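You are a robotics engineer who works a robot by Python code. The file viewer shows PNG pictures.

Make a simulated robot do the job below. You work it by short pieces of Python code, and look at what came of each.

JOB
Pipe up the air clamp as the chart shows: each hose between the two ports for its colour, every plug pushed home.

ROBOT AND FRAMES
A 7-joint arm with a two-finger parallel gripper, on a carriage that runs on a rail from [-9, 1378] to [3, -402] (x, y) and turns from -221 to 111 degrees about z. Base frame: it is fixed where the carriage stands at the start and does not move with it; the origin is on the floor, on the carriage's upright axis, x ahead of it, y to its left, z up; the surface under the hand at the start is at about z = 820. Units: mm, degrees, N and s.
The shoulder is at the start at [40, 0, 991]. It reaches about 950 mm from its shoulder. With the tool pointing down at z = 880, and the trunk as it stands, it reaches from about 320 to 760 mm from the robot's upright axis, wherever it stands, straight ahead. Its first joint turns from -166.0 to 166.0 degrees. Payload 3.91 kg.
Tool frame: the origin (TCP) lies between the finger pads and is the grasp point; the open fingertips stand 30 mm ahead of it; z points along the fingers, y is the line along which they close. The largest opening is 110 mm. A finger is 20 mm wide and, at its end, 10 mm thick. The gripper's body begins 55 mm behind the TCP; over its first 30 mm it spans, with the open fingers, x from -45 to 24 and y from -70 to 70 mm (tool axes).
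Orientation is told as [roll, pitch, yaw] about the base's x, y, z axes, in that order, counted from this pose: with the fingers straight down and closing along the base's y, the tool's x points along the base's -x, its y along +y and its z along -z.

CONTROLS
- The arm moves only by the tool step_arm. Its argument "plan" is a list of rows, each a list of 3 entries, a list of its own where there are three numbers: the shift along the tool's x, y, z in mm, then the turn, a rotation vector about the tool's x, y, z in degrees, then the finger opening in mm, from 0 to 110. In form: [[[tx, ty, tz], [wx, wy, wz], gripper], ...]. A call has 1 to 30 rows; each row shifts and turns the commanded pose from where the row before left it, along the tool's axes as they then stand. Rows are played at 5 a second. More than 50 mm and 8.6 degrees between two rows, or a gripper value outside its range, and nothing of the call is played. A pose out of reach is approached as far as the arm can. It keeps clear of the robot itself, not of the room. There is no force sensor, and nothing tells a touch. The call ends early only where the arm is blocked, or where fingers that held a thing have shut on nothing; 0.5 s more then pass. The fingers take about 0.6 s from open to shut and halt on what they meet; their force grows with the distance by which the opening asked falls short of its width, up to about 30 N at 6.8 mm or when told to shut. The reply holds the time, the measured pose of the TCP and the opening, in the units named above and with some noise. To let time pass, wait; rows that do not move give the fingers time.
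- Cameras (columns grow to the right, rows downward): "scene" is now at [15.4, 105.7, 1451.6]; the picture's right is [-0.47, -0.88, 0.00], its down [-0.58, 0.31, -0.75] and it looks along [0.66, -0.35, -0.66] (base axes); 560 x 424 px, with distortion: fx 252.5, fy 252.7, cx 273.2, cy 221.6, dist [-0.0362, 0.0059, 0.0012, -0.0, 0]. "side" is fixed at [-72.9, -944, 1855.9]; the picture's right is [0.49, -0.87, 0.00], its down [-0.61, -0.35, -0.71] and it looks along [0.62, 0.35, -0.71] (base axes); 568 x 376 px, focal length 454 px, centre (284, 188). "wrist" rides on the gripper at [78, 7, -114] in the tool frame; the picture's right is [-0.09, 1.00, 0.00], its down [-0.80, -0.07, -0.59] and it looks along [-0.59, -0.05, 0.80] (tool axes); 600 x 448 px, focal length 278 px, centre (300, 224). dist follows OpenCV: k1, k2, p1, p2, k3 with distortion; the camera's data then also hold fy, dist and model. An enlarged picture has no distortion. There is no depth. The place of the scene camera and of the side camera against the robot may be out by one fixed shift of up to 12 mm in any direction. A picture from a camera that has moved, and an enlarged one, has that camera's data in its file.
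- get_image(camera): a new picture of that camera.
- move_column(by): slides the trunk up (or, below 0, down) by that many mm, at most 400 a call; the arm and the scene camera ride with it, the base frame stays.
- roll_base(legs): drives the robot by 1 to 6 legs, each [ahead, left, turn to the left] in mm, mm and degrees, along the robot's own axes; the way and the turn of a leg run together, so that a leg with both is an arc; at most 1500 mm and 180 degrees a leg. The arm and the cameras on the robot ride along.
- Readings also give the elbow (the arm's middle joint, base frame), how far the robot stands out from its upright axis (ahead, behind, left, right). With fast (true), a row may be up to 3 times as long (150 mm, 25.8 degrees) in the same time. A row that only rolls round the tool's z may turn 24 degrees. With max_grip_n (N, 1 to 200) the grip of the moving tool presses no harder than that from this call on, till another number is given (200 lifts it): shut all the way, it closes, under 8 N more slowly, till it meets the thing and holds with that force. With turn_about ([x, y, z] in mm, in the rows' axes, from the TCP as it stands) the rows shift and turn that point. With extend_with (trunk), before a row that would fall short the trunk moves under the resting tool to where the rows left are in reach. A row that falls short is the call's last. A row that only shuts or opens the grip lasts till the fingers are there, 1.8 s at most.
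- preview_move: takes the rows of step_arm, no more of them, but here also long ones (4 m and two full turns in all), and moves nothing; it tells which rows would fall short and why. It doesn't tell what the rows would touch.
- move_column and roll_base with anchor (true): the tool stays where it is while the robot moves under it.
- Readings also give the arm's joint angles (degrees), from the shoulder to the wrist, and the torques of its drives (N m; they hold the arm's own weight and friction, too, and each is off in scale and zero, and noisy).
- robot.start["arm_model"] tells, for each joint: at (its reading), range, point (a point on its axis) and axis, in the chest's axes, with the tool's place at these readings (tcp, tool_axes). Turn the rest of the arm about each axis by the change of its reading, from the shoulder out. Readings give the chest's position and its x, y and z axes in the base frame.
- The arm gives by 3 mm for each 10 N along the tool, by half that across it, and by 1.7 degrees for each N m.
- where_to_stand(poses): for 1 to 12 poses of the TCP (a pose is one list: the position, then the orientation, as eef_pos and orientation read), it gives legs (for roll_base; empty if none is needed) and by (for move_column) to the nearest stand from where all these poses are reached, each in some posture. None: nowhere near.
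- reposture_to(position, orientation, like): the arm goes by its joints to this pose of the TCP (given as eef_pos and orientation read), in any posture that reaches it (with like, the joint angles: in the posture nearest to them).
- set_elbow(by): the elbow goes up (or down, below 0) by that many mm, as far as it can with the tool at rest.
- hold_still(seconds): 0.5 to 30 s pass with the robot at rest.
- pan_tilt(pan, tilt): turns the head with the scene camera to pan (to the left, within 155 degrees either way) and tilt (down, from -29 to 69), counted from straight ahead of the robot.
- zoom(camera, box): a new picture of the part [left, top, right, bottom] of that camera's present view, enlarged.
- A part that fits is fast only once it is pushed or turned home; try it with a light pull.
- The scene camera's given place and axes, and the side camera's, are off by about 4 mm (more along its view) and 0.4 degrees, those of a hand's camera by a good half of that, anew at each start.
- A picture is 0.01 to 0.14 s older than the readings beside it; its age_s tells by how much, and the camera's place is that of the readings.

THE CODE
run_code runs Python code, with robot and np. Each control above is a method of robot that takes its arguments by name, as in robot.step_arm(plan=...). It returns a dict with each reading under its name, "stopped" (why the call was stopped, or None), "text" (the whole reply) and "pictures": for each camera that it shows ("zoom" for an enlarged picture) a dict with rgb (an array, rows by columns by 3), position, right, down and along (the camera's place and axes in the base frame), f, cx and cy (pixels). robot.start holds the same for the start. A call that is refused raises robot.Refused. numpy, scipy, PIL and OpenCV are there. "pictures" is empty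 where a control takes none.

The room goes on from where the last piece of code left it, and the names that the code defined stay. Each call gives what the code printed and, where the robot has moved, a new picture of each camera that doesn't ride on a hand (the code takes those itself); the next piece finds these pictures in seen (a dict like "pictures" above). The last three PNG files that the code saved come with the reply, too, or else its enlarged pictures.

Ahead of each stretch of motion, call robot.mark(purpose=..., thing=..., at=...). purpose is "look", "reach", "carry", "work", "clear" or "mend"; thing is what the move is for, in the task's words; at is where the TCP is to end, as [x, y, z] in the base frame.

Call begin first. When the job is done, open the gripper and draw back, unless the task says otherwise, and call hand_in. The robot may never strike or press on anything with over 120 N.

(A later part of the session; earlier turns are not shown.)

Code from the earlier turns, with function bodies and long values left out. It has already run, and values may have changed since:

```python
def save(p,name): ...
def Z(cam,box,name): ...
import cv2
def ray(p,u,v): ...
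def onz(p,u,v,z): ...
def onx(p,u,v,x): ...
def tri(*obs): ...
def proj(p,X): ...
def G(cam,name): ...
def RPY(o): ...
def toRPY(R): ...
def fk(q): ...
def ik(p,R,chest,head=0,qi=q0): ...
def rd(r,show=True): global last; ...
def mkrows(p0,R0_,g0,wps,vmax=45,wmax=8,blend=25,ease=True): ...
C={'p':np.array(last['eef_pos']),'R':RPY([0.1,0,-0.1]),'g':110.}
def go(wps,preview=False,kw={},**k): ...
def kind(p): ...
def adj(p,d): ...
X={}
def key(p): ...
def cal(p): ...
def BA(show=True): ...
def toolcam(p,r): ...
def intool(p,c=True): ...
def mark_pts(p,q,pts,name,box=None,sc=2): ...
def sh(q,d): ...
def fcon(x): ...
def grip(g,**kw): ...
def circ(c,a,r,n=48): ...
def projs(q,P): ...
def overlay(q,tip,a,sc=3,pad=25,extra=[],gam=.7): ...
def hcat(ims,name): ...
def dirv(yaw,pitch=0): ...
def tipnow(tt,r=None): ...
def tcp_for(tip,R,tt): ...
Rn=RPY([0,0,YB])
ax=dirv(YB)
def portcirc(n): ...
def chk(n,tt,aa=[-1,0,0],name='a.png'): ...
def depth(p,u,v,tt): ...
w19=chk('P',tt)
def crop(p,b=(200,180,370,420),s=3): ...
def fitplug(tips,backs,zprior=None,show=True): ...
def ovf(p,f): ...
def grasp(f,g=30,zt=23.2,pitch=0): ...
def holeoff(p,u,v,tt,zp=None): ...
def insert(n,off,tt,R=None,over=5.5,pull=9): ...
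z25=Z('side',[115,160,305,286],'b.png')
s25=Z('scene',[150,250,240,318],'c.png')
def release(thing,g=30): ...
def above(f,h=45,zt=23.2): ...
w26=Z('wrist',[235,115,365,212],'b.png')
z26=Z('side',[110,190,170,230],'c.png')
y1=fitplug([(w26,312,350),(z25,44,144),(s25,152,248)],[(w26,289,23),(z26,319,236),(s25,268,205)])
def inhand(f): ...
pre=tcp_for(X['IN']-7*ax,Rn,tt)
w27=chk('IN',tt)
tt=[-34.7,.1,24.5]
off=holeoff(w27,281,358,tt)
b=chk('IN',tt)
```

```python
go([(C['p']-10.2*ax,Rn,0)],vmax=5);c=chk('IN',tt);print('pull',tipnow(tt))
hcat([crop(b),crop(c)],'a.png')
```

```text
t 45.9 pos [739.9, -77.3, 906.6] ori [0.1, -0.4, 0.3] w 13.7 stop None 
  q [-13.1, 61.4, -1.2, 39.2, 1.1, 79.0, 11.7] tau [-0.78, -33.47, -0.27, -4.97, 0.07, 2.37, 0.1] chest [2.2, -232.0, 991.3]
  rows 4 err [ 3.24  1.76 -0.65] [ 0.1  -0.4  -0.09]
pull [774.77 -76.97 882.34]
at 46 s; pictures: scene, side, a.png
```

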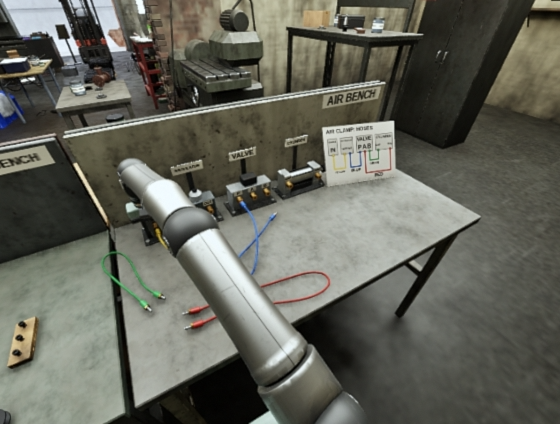

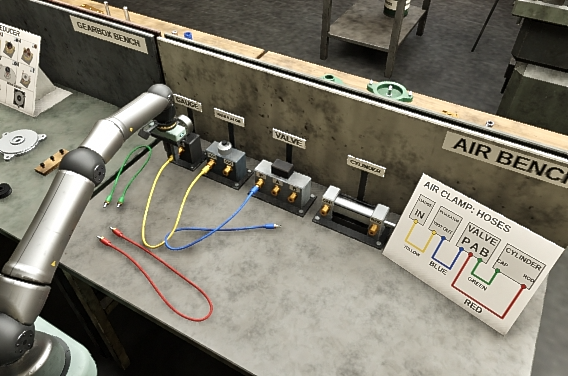

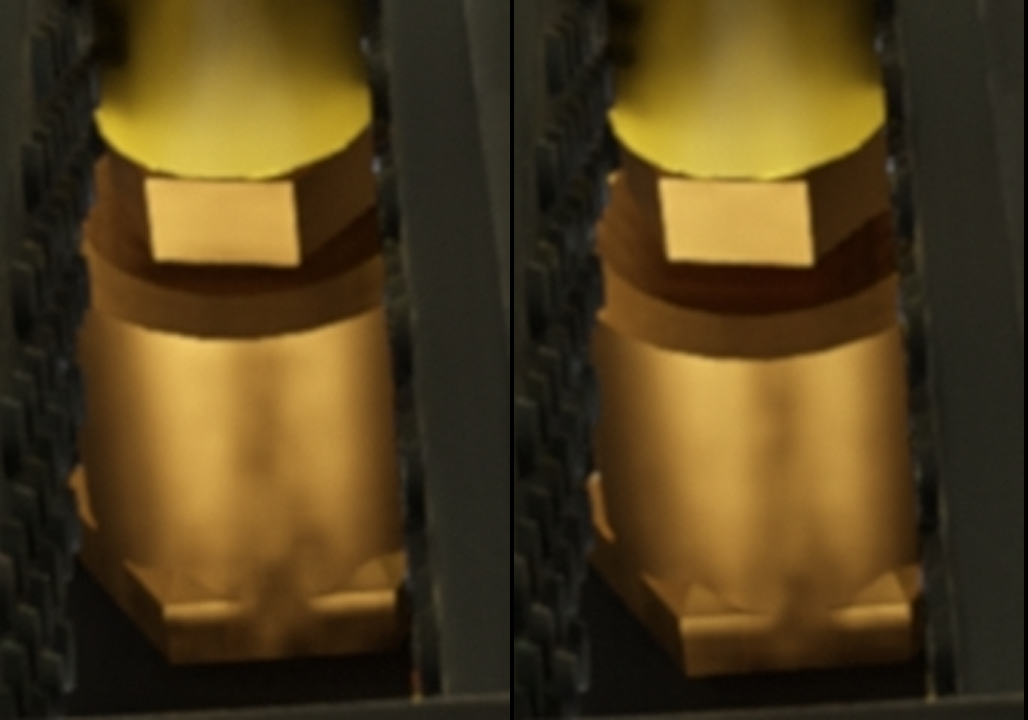

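```python
za=Z('side',[180,145,240,185],'a.png');zb=Z('side',[230,167,290,207],'b.png');sa=Z('scene',[222,188,262,218],'c.png')
def ovp(p,n,d=16,sc=4): return overlay(cal(p),X[n]+d*ax,ax,sc=sc,extra=[circ(X[n],ax,9.3)])
hcat([ovp(za,'TEST'),ovp(zb,'P')],'a.png')
hcat([cv2.resize(za['rgb'][130:290,190:350],None,fx=4,fy=4,interpolation=cv2.INTER_CUBIC),cv2.resize(zb['rgb'][110:270,190:350],None,fx=4,fy=4,interpolation=cv2.INTER_CUBIC)],'b.png')
q=intool(b)
hcat([overlay(q,tt,[-1,0,0],extra=[circ(np.array(tt)+[d,0,0],np.array([1.,0,0]),9.3)]) for d in (15,16)]+[overlay(intool(w27),tt,[-1,0,0],extra=[circ(onz(intool(w27),281.5,358.5,23.2),np.array([1.,0,0]),9.3)])],'c.png')
```

```text
at 46 s; pictures: a.png, b.png, c.png
```

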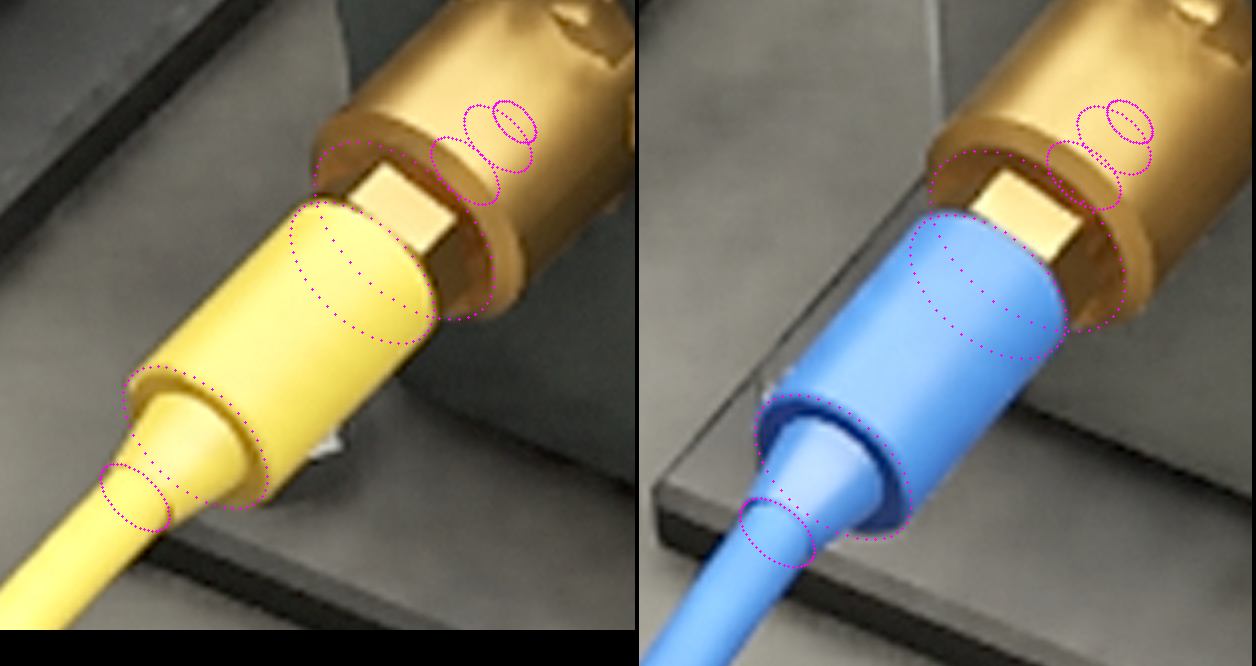

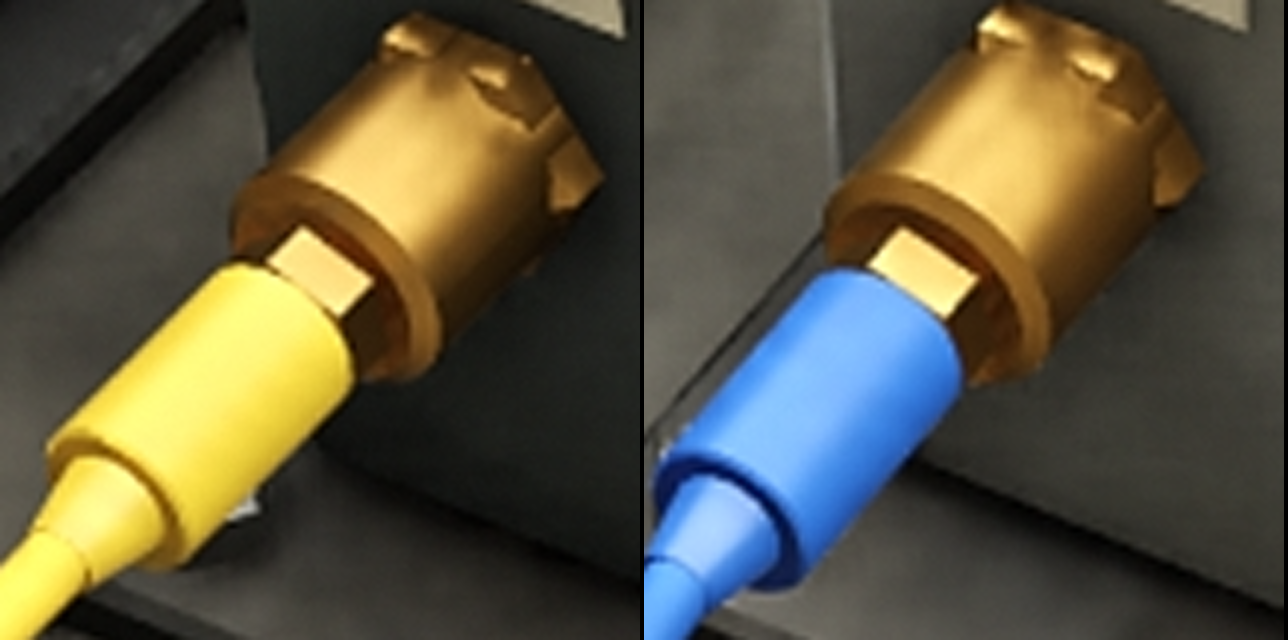

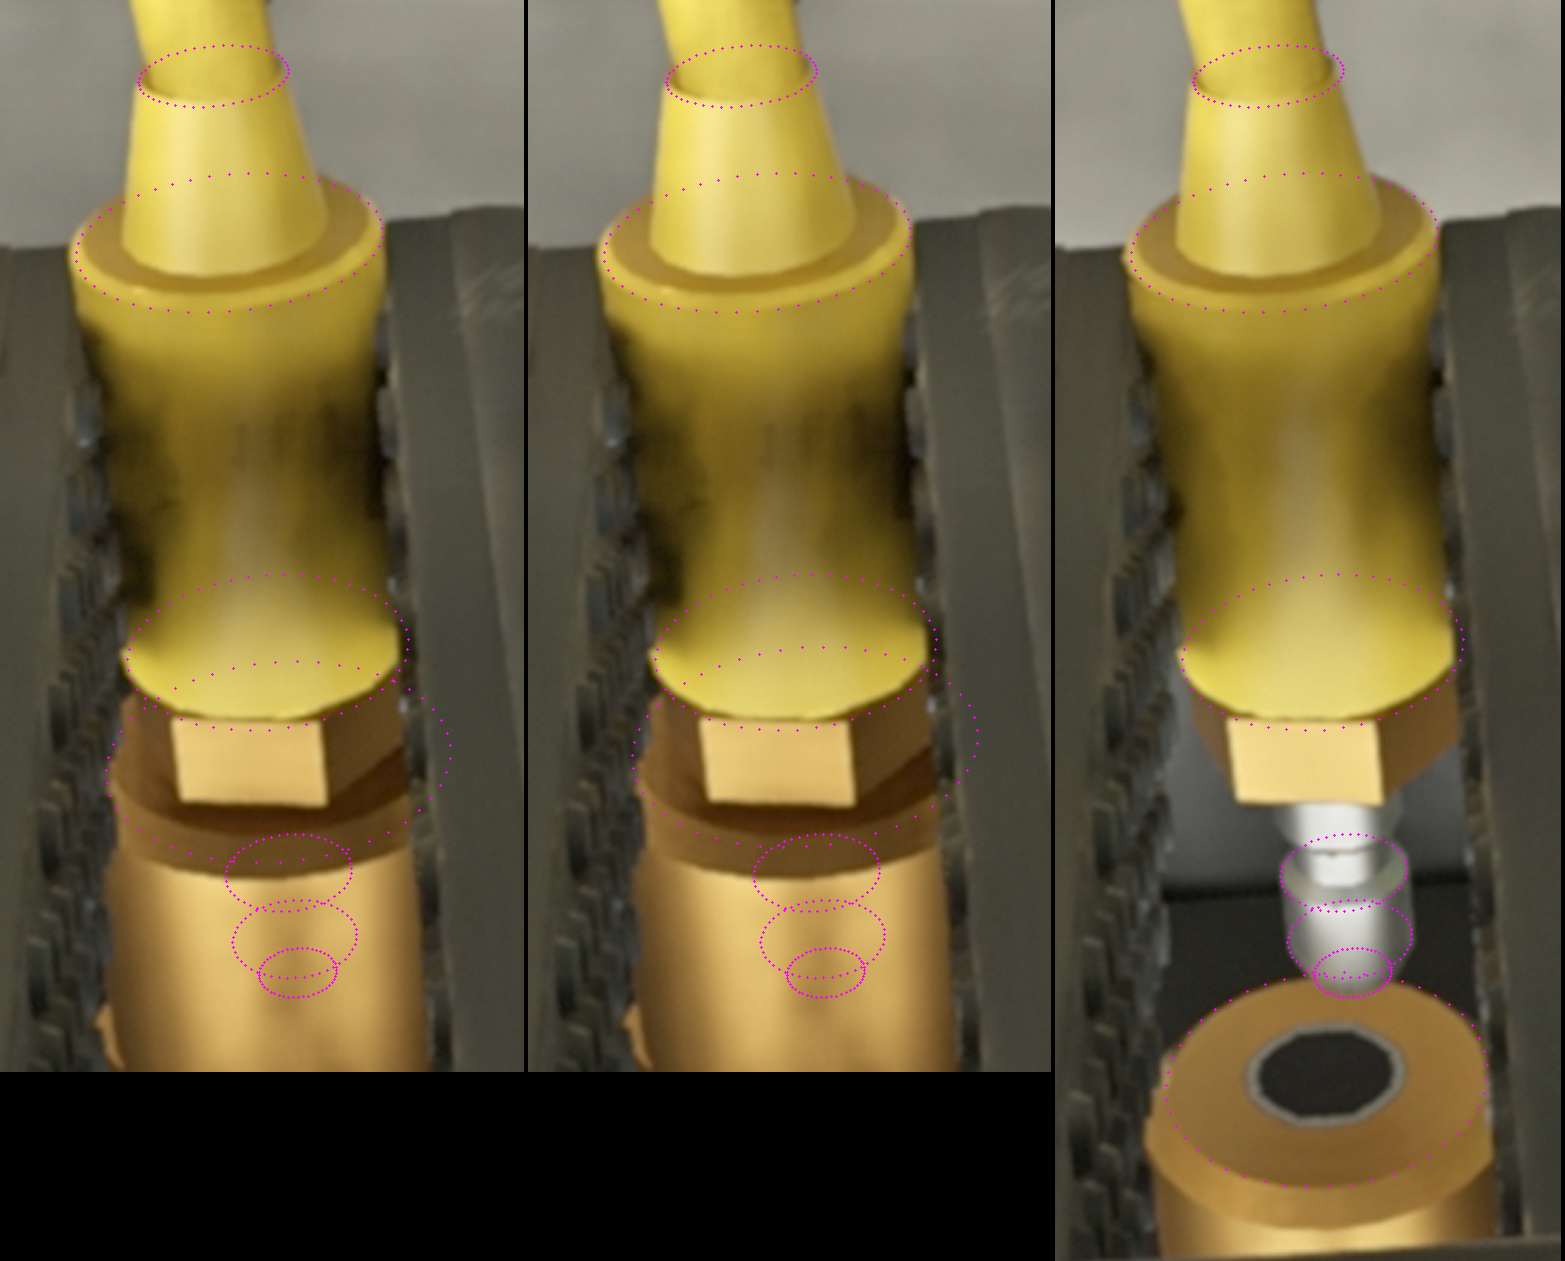

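```python
robot.mark(purpose='work',thing='draw yellow plug clear and press it home again in IN',at=[741,-77,906])
def st(): print('   depth',round(float((tipnow(tt)-X['IN'])@ax)-.7,1),'F',round(last['joint torques'][5]/.229,1))
go([(C['p']-4.5*ax+[0,.8,0],Rn,0)],vmax=5);st();c1=chk('IN',tt)
go([(C['p']-10.5*ax,Rn,0)],vmax=6);st();c2=chk('IN',tt)
hcat([crop(c1),crop(c2)],'a.png')
```

```text
t 46.5 pos [733.4, -77.1, 906.0] ori [-0.1, 0.0, 0.3] w 13.7 stop None 
  q [-13.2, 59.9, -1.3, 42.1, 1.1, 78.0, 11.9] tau [-0.8, -33.63, -0.03, -6.38, 0.13, 0.85, 0.07] chest [1.8, -232.2, 991.3]
  rows 1 err [ 1.24  1.19 -1.25] [-0.1  -0.   -0.09]
   depth 9.2 F 3.7
t 47.4 pos [722.1, -78.1, 907.4] ori [-0.1, 0.0, 0.2] w 13.7 stop None 
  q [-13.4, 57.0, -1.3, 47.5, 1.1, 75.5, 12.0] tau [-0.77, -30.77, -0.16, -6.41, 0.13, 0.17, -0.05] chest [1.9, -230.8, 990.3]
  rows 3 err [0.44 0.26 0.15] [-0.1  -0.   -0.19]
   depth -2.1 F 0.7
at 47 s; pictures: scene, side, a.png
```

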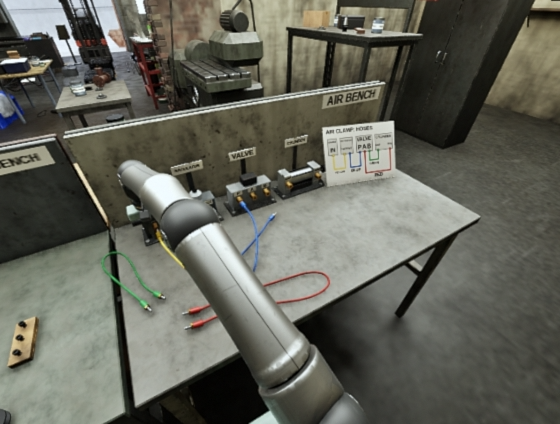

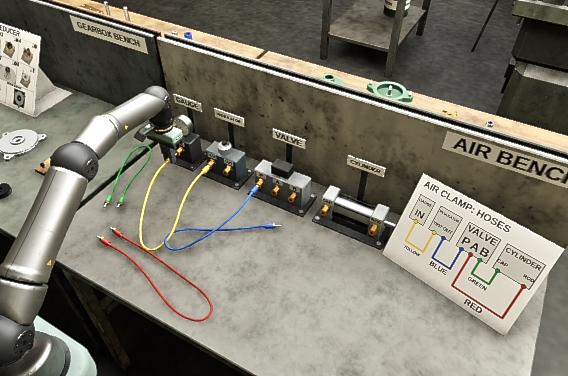

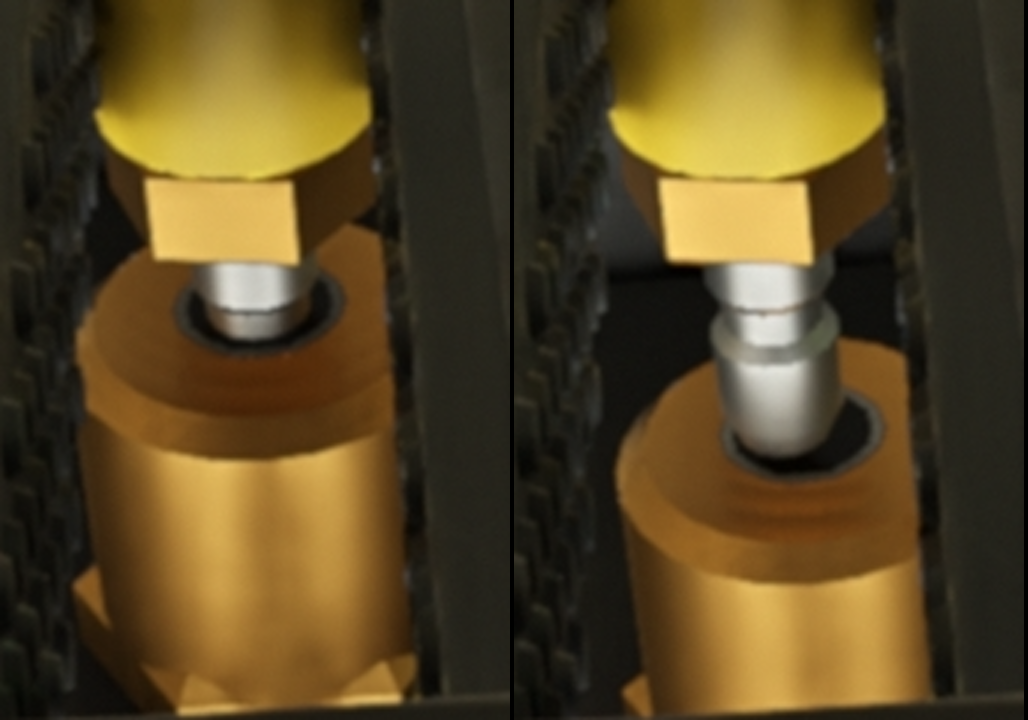

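```python
p0=C['p']+[0,1.3,-.8]
go([(p0+1*ax,Rn,0),(p0+17.5*ax,Rn,0)],vmax=4,blend=.5);st();c1=chk('IN',tt)
go([(C['p']+10.5*ax,Rn,0)],vmax=4);st();c2=chk('IN',tt)
hcat([crop(c1),crop(c2),crop(b)],'a.png')
```

```text
t 49.0 pos [737.0, -76.0, 905.6] ori [-0.2, 0.7, 0.2] w 13.7 stop None 
  q [-13.1, 62.2, -1.3, 37.7, 1.1, 81.0, 12.0] tau [0.24, -33.63, 0.09, -8.85, 0.07, -2.54, -0.05] chest [1.5, -230.9, 990.3]
  rows 6 err [-2.16  0.94 -0.85] [-0.2   0.7  -0.19]
   depth 12.5 F -11.1
t 50.0 pos [742.9, -77.1, 905.8] ori [-0.2, 1.7, 0.3] w 13.8 stop None 
  q [-12.9, 66.4, -1.2, 29.4, 1.2, 85.9, 11.9] tau [0.95, -35.33, -0.57, -10.63, -0.28, -5.77, -0.06] chest [0.9, -232.1, 991.8]
  rows 4 err [-6.76 -0.23 -0.65] [-0.21  1.7  -0.09]
   depth 18.0 F -25.2
at 50 s; pictures: scene, side, a.png
```

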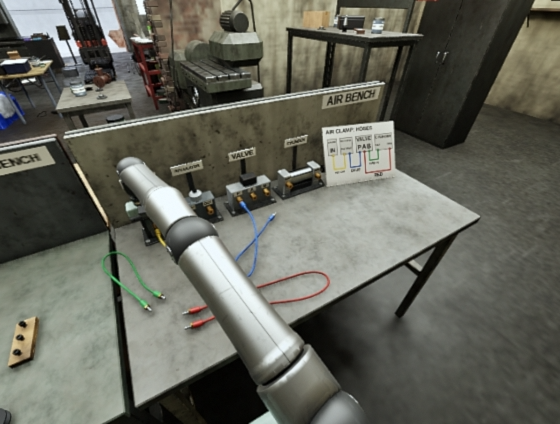

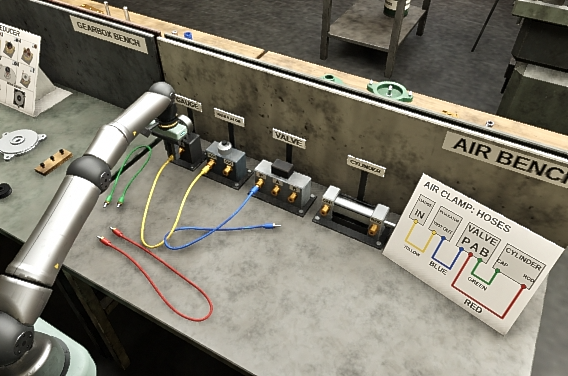

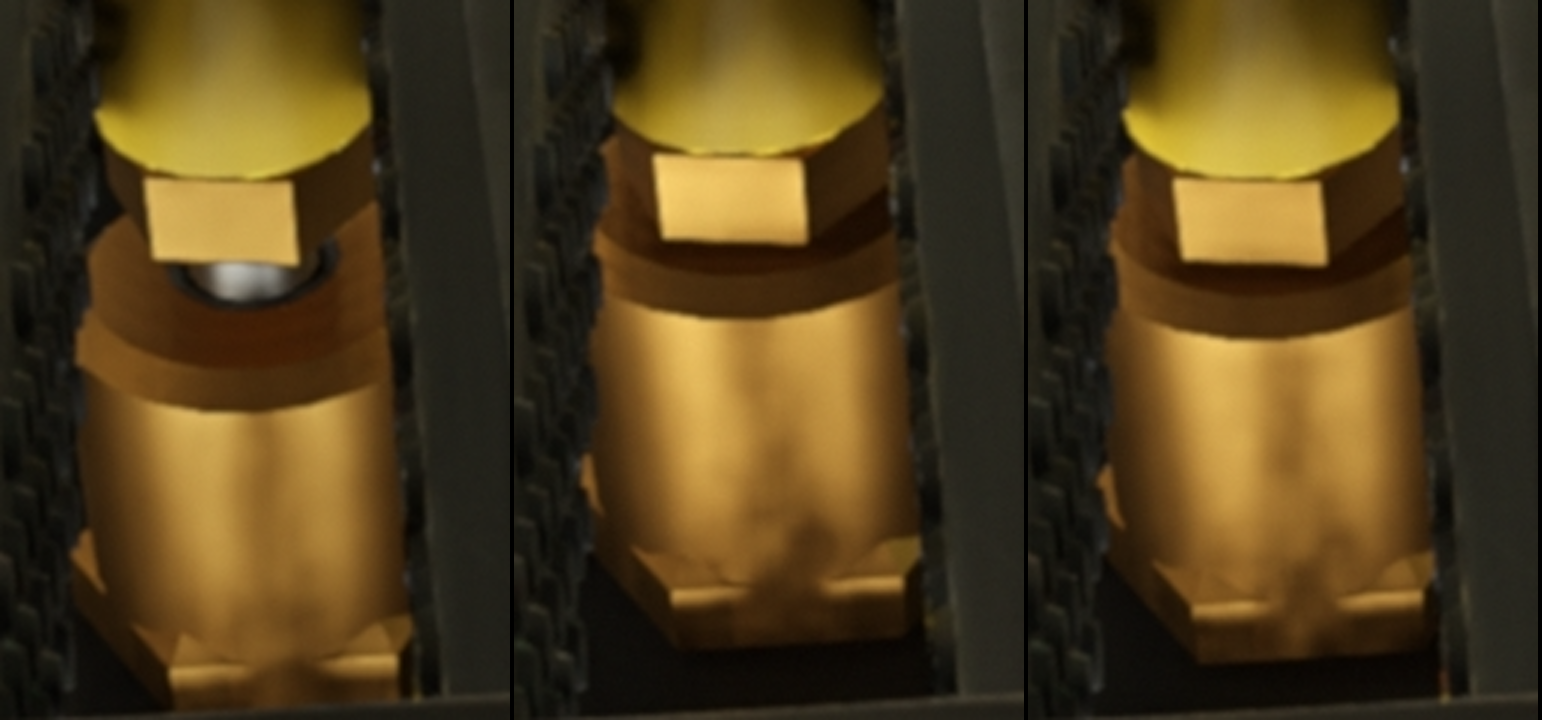

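```python
tt=[-33.1,.1,24.5]
go([(C['p']-11.3*ax,Rn,0)],vmax=5);st();c3=chk('IN',tt)
hcat([crop(c2),crop(c3)],'a.png')
```

```text
t 51.0 pos [742.0, -77.1, 905.2] ori [0.0, -0.3, 0.3] w 13.7 stop None 
  q [-13.1, 62.2, -1.3, 37.6, 1.1, 79.8, 11.9] tau [-2.17, -33.0, 0.42, -5.62, 0.37, 2.09, 0.08] chest [2.4, -230.5, 991.1]
  rows 4 err [ 3.64 -0.15 -1.25] [ 0.   -0.3  -0.09]
   depth 16.4 F 9.1
at 51 s; pictures: scene, side, a.png
```

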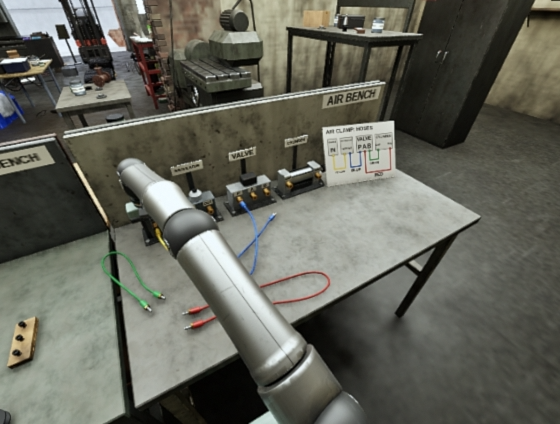

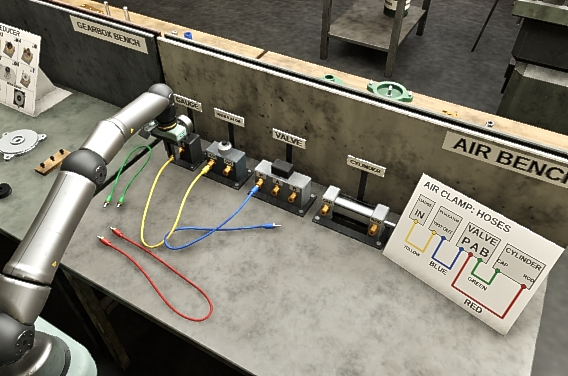

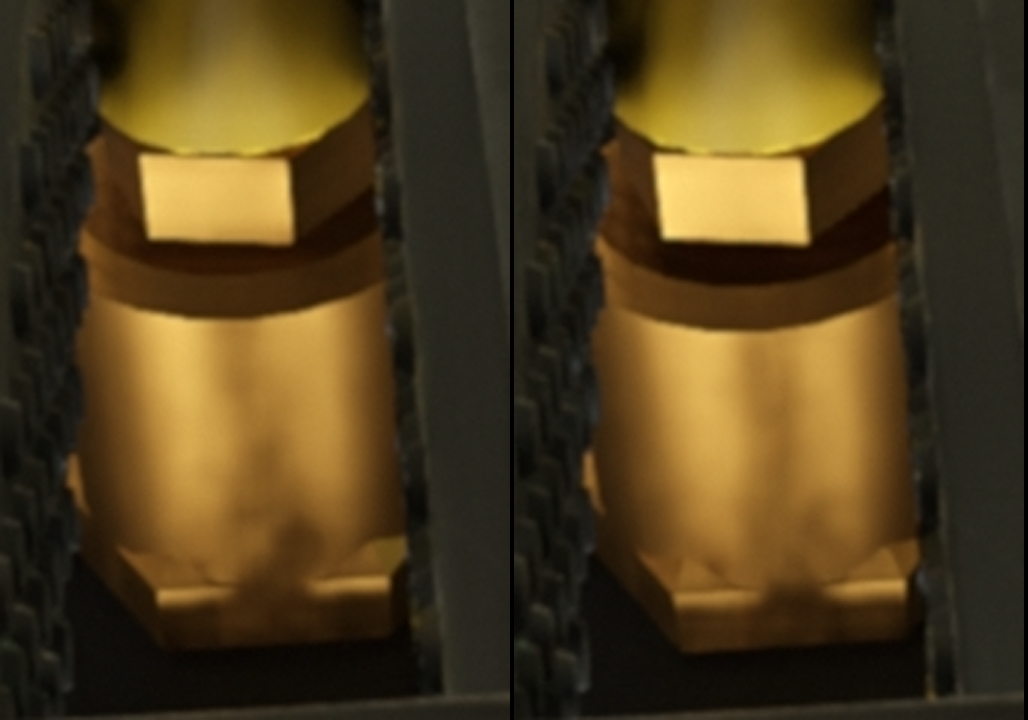

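```python
go([(C['p']-1.5*ax,Rn,0)],vmax=5);st();c4=chk('IN',tt)
hcat([crop(c2),crop(c3),crop(c4)],'a.png')
```

```text
t 51.3 pos [740.8, -76.3, 904.8] ori [0.0, -0.3, 0.4] w 13.7 stop None 
  q [-13.1, 61.8, -1.3, 38.4, 1.1, 79.4, 11.8] tau [-1.22, -34.0, 0.5, -5.37, 0.35, 2.3, 0.03] chest [2.4, -230.5, 991.0]
  rows 1 err [ 3.94  0.66 -1.65] [ 0.   -0.3   0.01]
   depth 15.2 F 10.0
at 51 s; pictures: scene, side, a.png
```

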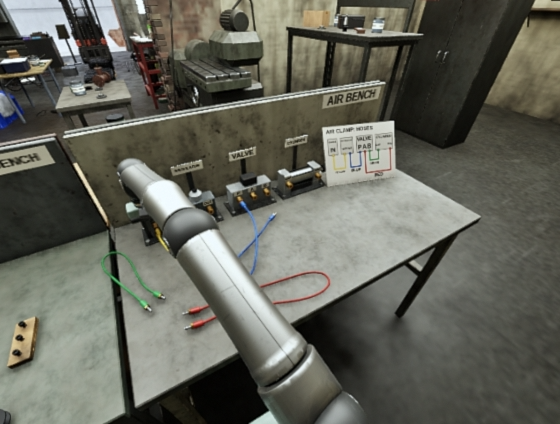

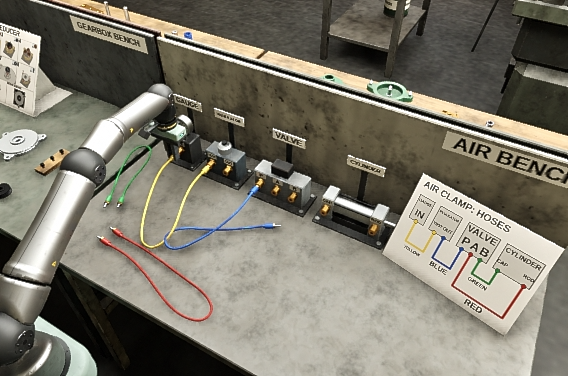

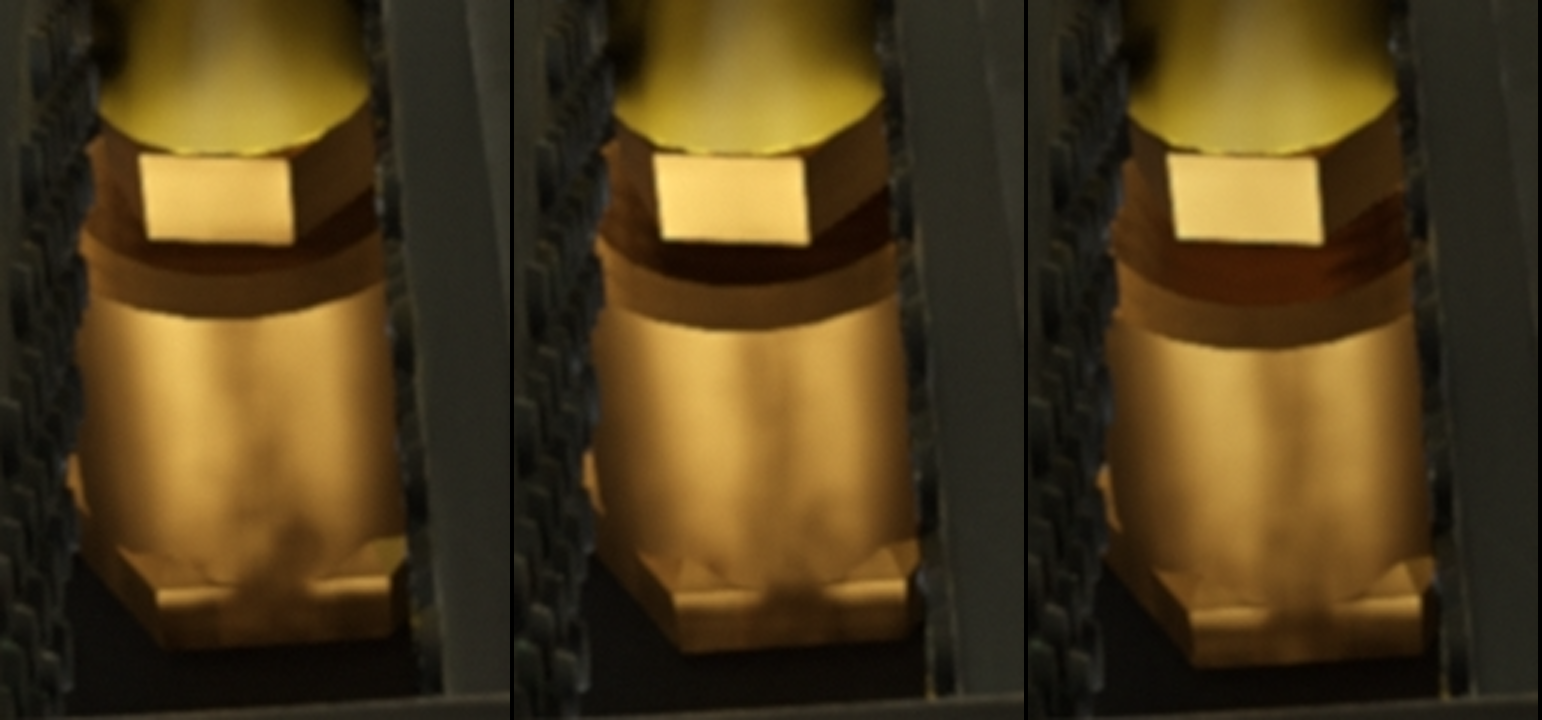

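```python
go([(C['p']+10.7*ax,Rn,0)],vmax=4);st();c5=chk('IN',tt)
go([(C['p']-7.3*ax,Rn,0)],vmax=5);st();c6=chk('IN',tt)
hcat([crop(c2),crop(c5),crop(c6)],'a.png')
z28=Z('side',[130,170,300,283],'b.png')
s28=Z('scene',[225,185,305,245],'c.png')
```

```text
t 52.4 pos [743.0, -76.0, 904.9] ori [-0.2, 1.2, 0.3] w 13.7 stop None 
  q [-12.9, 65.2, -1.2, 31.8, 1.2, 84.2, 11.8] tau [0.14, -35.61, -0.62, -9.72, -0.12, -3.42, -0.05] chest [0.4, -231.7, 990.9]
  rows 4 err [-4.56  0.89 -1.55] [-0.21  1.2  -0.09]
   depth 16.7 F -14.9
t 53.2 pos [742.5, -76.1, 904.5] ori [0.1, 0.2, 0.2] w 13.7 stop None 
  q [-13.0, 63.1, -1.2, 35.9, 1.1, 81.1, 11.8] tau [-1.04, -34.87, 0.1, -6.4, 0.2, 0.53, 0.03] chest [2.5, -232.2, 990.7]
  rows 3 err [ 2.24  0.84 -1.95] [ 0.1   0.2  -0.19]
   depth 16.7 F 2.3
at 53 s; pictures: scene, side, a.png, b.png, c.png
```

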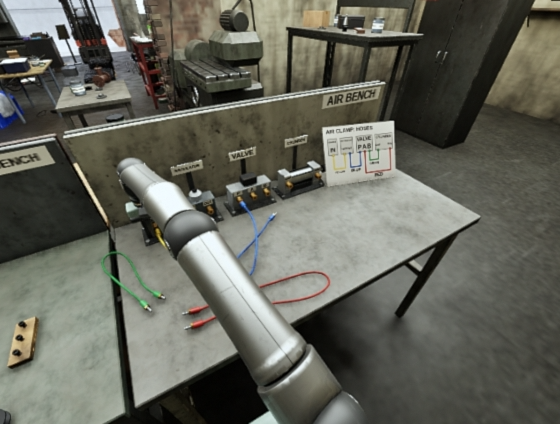

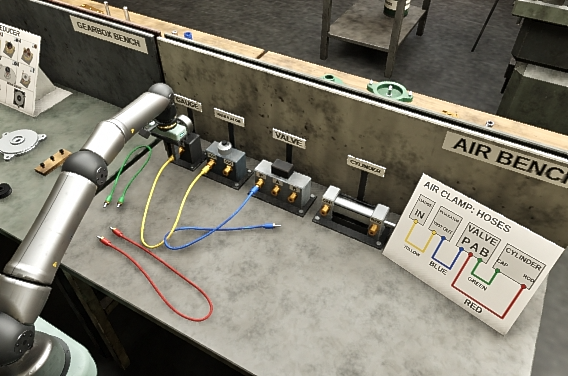

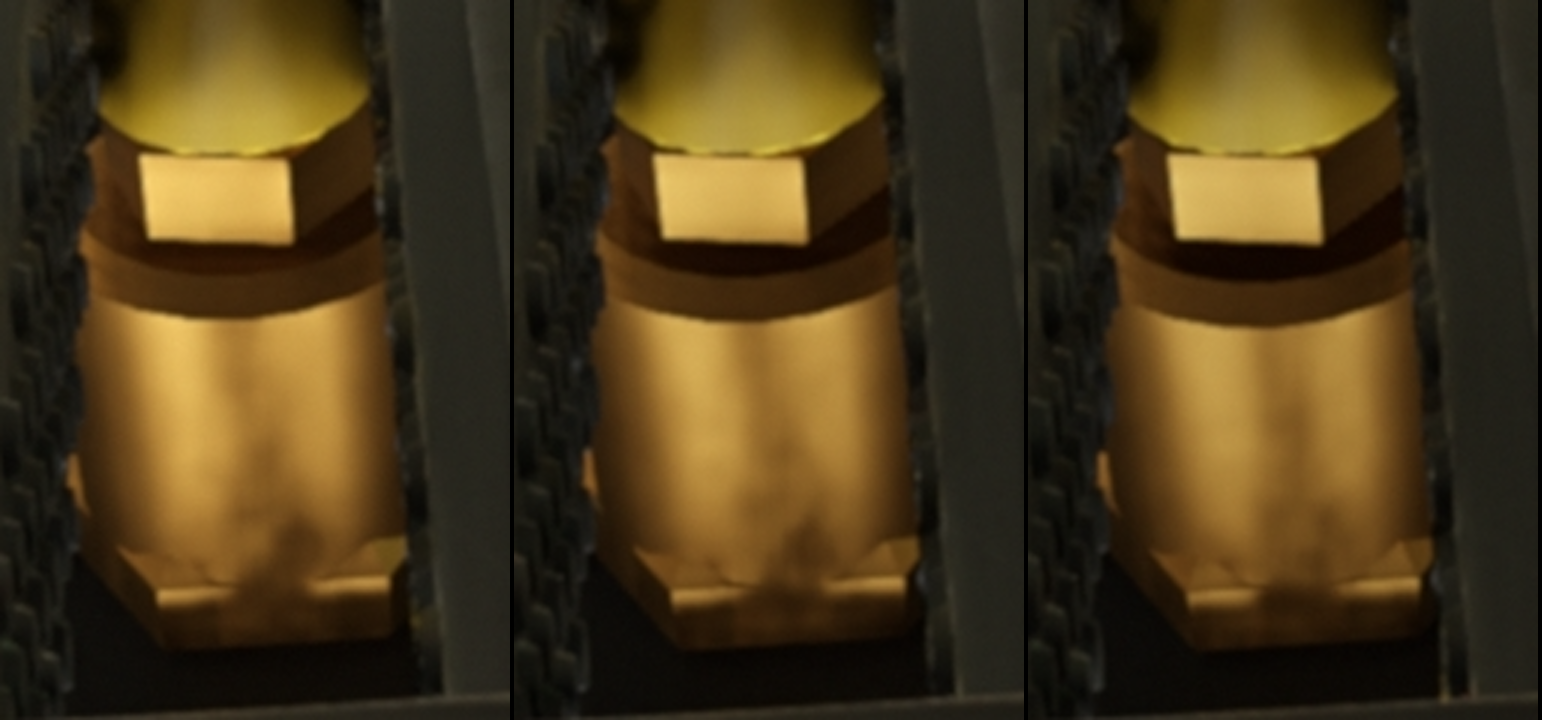

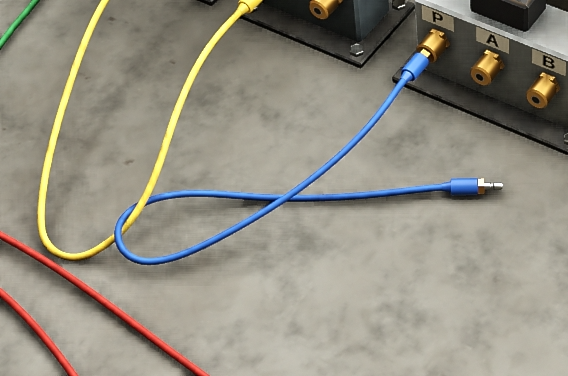

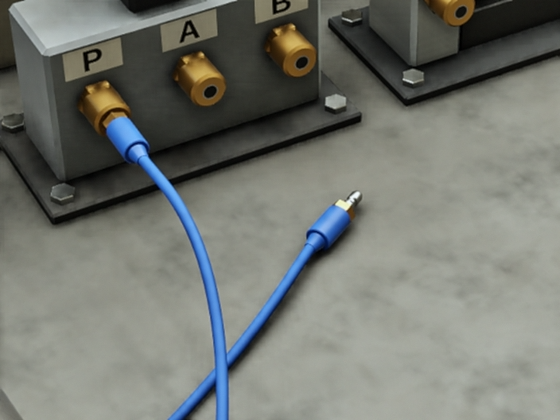

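```python
b1=fitplug([(z28,503,185),(s28,358,193)],[(z28,444,187),(s28,310,247)],zprior=828)
release('yellow plug in port IN')
C['p']=C['p']+[.7,.5,-.7]
pa,Ra=above(b1)
robot.mark(purpose='reach',thing='second blue hose plug',at=(pa-[0,0,45]).tolist())
wps=[(C['p']+[-8,0,42],Rn,30),([700,-150,955],RPY([0,0,-10]),30),(pa+[4,12,52],RPY([0,-b1[2],b1[1]+3]),32),(pa,Ra,33)]
go(wps,blend=18,preview=True)
go(wps,blend=18)
wa=G('wrist','a.png')
w29=Z('wrist',[235,115,365,212],'b.png')
z29=Z('side',[240,205,300,245],'c.png')
```

```text
tip [ 699.89 -506.91  827.77] yaw,pitch [-58.11  -0.24] centre [ 681.93 -478.05  827.91] res [ 0.6  0.3 -0.1 -0.2 -0.6 -0.1  0.   0.1 -0.   0.  -0.  -0.3 -0.1 -0.2 -0. ]
t 54.0 pos [742.2, -76.0, 907.6] ori [0.1, 0.2, 0.2] w 29.7 stop None 
  q [-13.0, 63.7, -1.2, 34.4, 1.1, 82.1, 11.9] tau [-0.53, -32.18, -0.03, -5.97, 0.06, 0.01, -0.01] chest [2.1, -232.2, 990.7]
  rows 1 err [-0.46  0.92  1.15] [ 0.1   0.2  -0.19]
13 every row is in reach
t 57.0 pos [682.7, -479.2, 897.8] ori [0.0, 0.3, -58.1] w 32.4 stop None 
  q [15.3, 55.8, -13.0, 52.5, 11.4, 72.9, 31.9] tau [-0.84, -30.69, -1.29, -6.08, 0.09, 0.01, -0.01] chest [2.1, -232.3, 990.7]
  rows 13 err [ 0.72 -1.07  1.69] [0.05 0.03 0.01]
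at 57 s; pictures: scene, side, a.png, b.png, c.png
```

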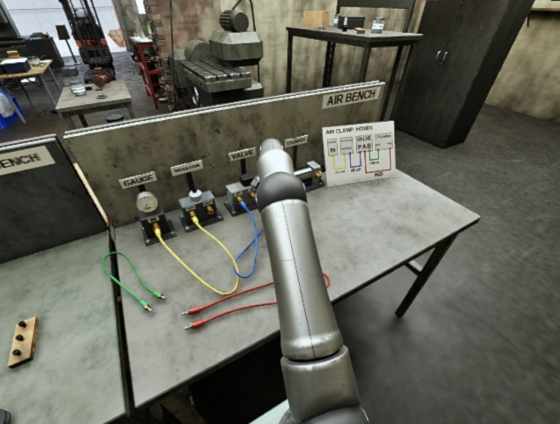

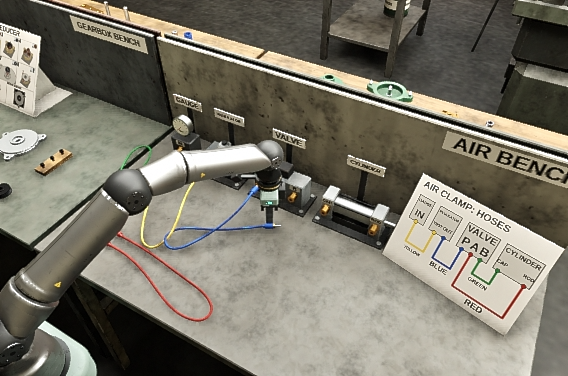

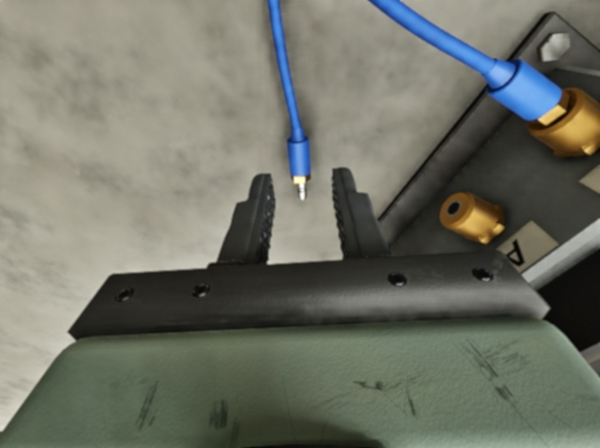

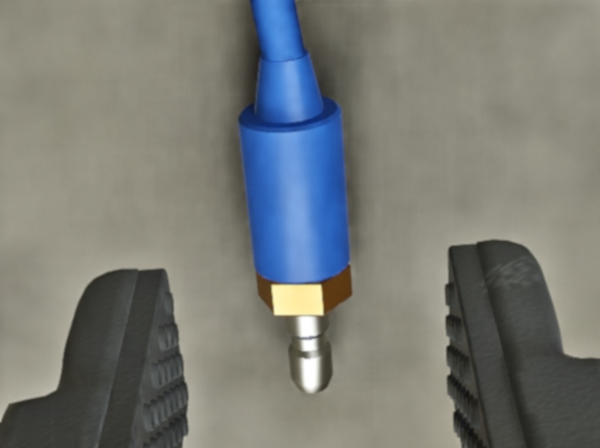

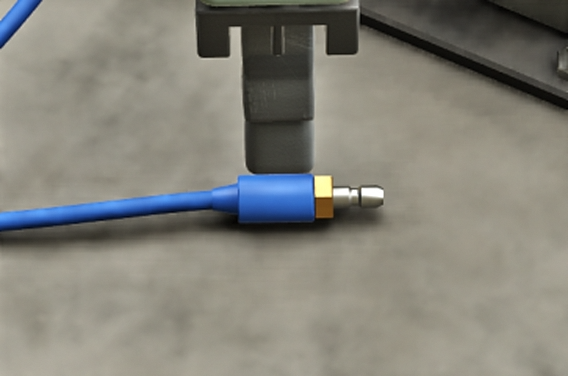

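```python
b1=fitplug([(w29,310,386),(z29,383,196)],[(w29,283,57),(z29,212,200)])
C['p']=C['p']+[.3,-.6,1.2]
grasp(b1,g=C['g'],pitch=b1[2])
tt=inhand(b1)
pre=tcp_for(X['OUT']-7*ax,Rn,tt)
robot.mark(purpose='carry',thing='blue hose plug to regulator port OUT',at=pre.tolist())
go([(C['p']+[-4,8,78],RPY([0,0,-52]),0),([684,-385,942],RPY([0,0,-28]),0),([688,-305,932],RPY([0,0,-8]),0),(pre+[-16,-2,2],Rn,0),(pre,Rn,0)],vmax=30,wmax=7.5,blend=18)
print(tipnow(tt)-X['OUT'])
w30=chk('OUT',tt);save(w30,'b.png')
z30=Z('side',[115,135,320,271],'c.png')
```

```text
tip [ 697.93 -507.13  829.59] yaw,pitch [-58.85  -0.38] centre [ 680.34 -478.03  829.82] res [ 0.3  0.4  0.8  0.6 -0.4 -0.8  0.4 -0.9  1.3 -1.6  0.2  0.   0.   0. ]
t 58.3 pos [680.2, -476.3, 854.0] ori [-0.1, 0.2, -58.6] w 32.4 stop None 
  q [15.0, 57.5, -12.7, 56.4, 11.8, 67.4, 32.0] tau [-0.68, -30.12, -1.4, -5.72, 0.12, 0.02, -0.02] chest [2.1, -232.2, 990.7]
  rows 4 err [-0.22  1.86  0.98] [-0.2  -0.01  0.25]
t 58.8 pos [680.1, -476.2, 853.7] ori [-0.1, 0.2, -58.6] w 13.5 stop None 
  q [15.0, 57.5, -12.7, 56.5, 11.8, 67.4, 32.0] tau [-0.28, -29.8, -1.0, -6.4, 0.06, 0.06, -0.02] chest [2.1, -232.2, 990.7]
in hand [-35.77  -0.85  23.98] [-1. -0.  0.]
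t 61.7 pos [715.4, -268.2, 905.8] ori [0.2, 0.1, 0.4] w 13.5 stop None 
  q [2.8, 52.2, -0.5, 57.2, 0.8, 70.7, -3.9] tau [-0.38, -29.61, 0.02, -6.0, 0.19, 0.0, 0.04] chest [2.1, -232.2, 990.7]
  rows 12 err [-1.53  1.08  0.81] [0.2  0.1  0.01]
[-8.57  1.12  0.74]
at 62 s; pictures: scene, side, a.png, b.png, c.png
```

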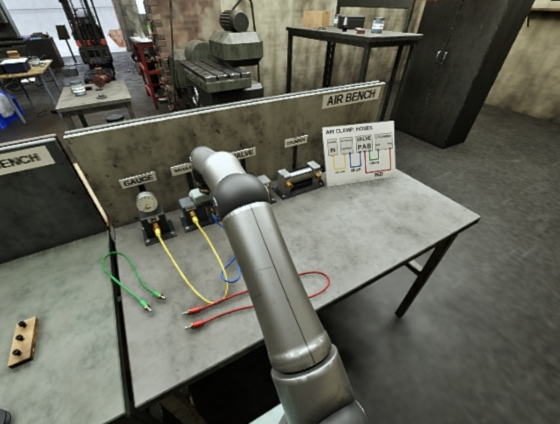

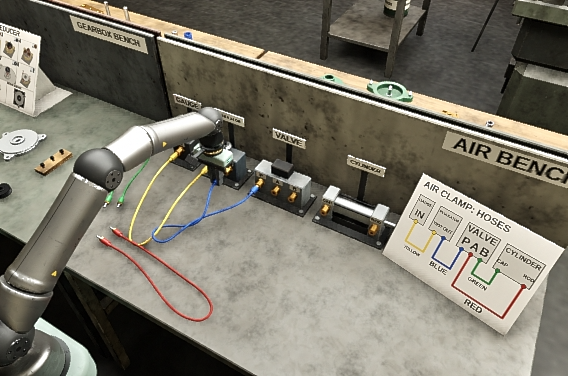

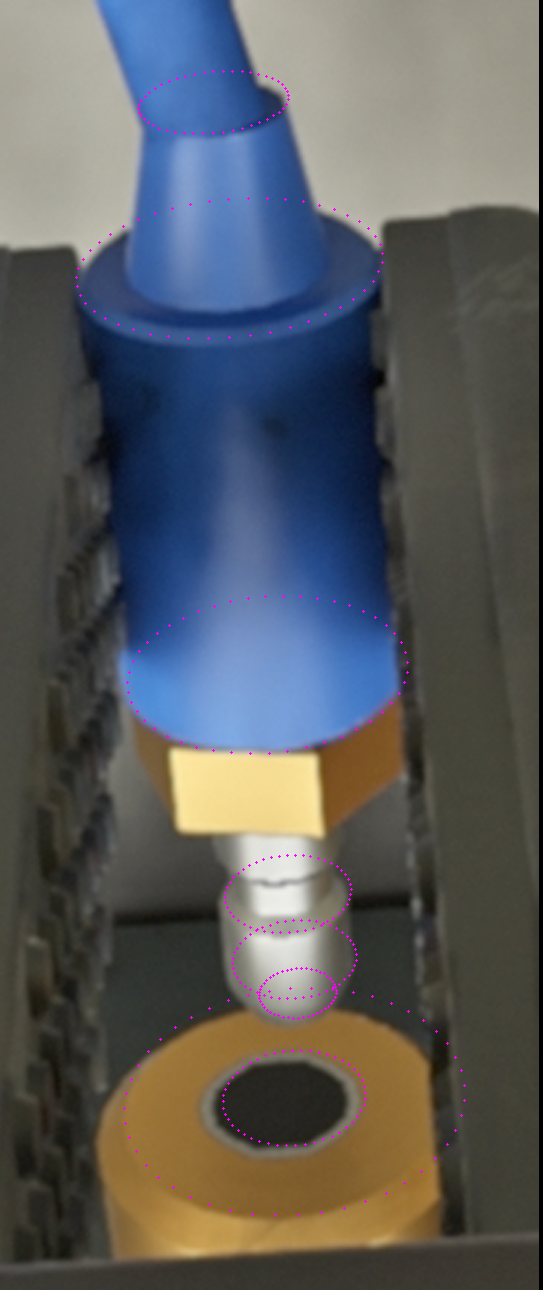

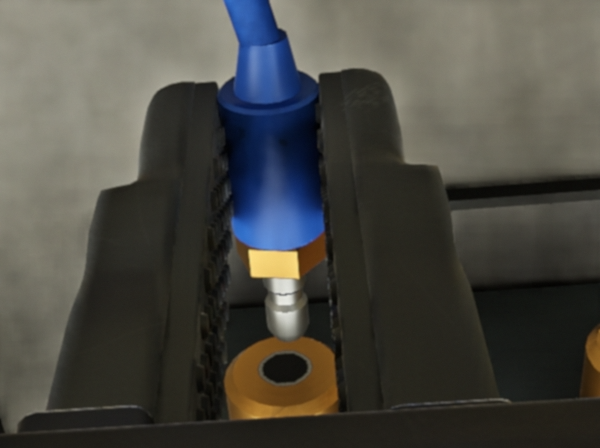

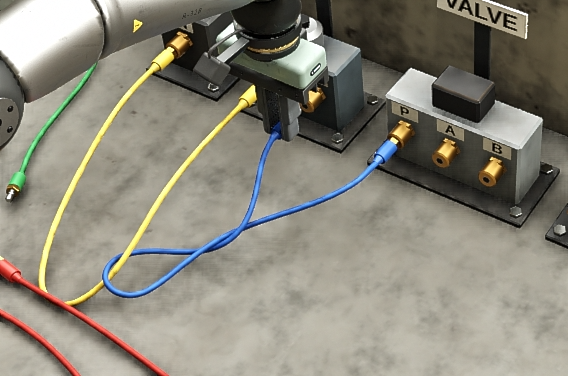

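```python
def Fx(r=None):
    """axial force from the two wrist drives (minus = pushing)"""
    r=r or last;q=np.array(r['joint angles']);H=np.array(r['chest axes']).T
    def pt(q): a,b,_=fk(q);return H@(a+b@np.array([0,0,24.]))
    J=np.array([(pt(q+.01*np.eye(7)[i])-pt(q))@ax/np.radians(.01)/1000 for i in (4,5)])
    return -float(J@(np.array(r['joint torques'][4:6])-TAU0)/(J@J))
def insert(n,off,tt,R=None,over=6.3):
    global TAU0
    TAU0=np.array(last['joint torques'][4:6])
    R=C['R'] if R is None else R
    p0=C['p']+C['R']@np.array(tt)-R@np.array(tt);gap=off@ax;lat=off-gap*ax
    go([(p0+lat+gap*.45*ax,R,0),(p0+lat+(gap+7)*ax,R,0)],vmax=4,blend=1)
    a=chk(n,tt);print('F',Fx())
    if abs(Fx())>9 or last['stopped']: print('RESISTS');save(a,'b.png');return
    go([(C['p']+(9+over)*ax,R,0)],vmax=4);print('push',tipnow(tt)-X[n],Fx())
    if Fx()>-15: go([(C['p']+2.5*ax,R,0)],vmax=4);print('push',tipnow(tt)-X[n],Fx())
    b=chk(n,tt)
    go([(C['p']-(5.5-Fx())/3.0*ax,R,0)],vmax=5);c=chk(n,tt);print('pull',tipnow(tt)-X[n],Fx())
    hcat([crop(a),crop(b),crop(c)],'a.png')
tt=[-36.5,-.3,24.6]
off=holeoff(w30,285,368,tt)
robot.mark(purpose='work',thing='push blue plug home in regulator port OUT',at=tcp_for(X['OUT']+16*ax,Rn,tt).tolist())
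insert('OUT',off,tt)
z31=Z('side',[85,135,320,325],'b.png')
s31=Z('scene',[90,240,230,345],'c.png')
```

```text
hole [ 760.04 -269.29  881.2 ] offset [ 8.18 -1.13  0.06]
t 63.1 pos [729.0, -269.1, 904.2] ori [0.4, 0.2, 0.4] w 13.5 stop None 
  q [2.9, 55.4, -0.5, 51.1, 0.8, 73.8, -4.0] tau [0.0, -29.29, 0.01, -6.28, 0.04, -0.95, 0.04] chest [1.7, -232.2, 991.6]
  rows 6 err [-3.11  1.27 -0.86] [0.4  0.2  0.01]
F -4.095959637442501
t 64.5 pos [740.8, -269.2, 906.2] ori [0.1, 1.0, 0.3] w 13.5 stop None 
  q [2.7, 59.0, -0.6, 44.1, 0.7, 77.9, -3.8] tau [-0.88, -30.36, -0.06, -9.05, 0.23, -4.19, 0.0] chest [-0.1, -230.6, 991.4]
  rows 6 err [-6.61  1.06  1.14] [ 0.09  1.   -0.09]
push [17.16 -0.38 -0.04] -18.27422568826192
t 65.4 pos [740.3, -269.2, 905.7] ori [0.2, -0.1, 0.6] w 13.5 stop None 
  q [2.7, 57.5, -0.6, 47.0, 0.7, 75.4, -3.9] tau [-0.06, -30.18, -0.24, -5.64, 0.04, 0.68, -0.01] chest [2.2, -231.0, 991.3]
  rows 3 err [0.81 1.12 0.64] [ 0.2  -0.1   0.21]
pull [17.14 -0.14  0.15] 3.005634982868244
at 65 s; pictures: scene, side, a.png, b.png, c.png
```

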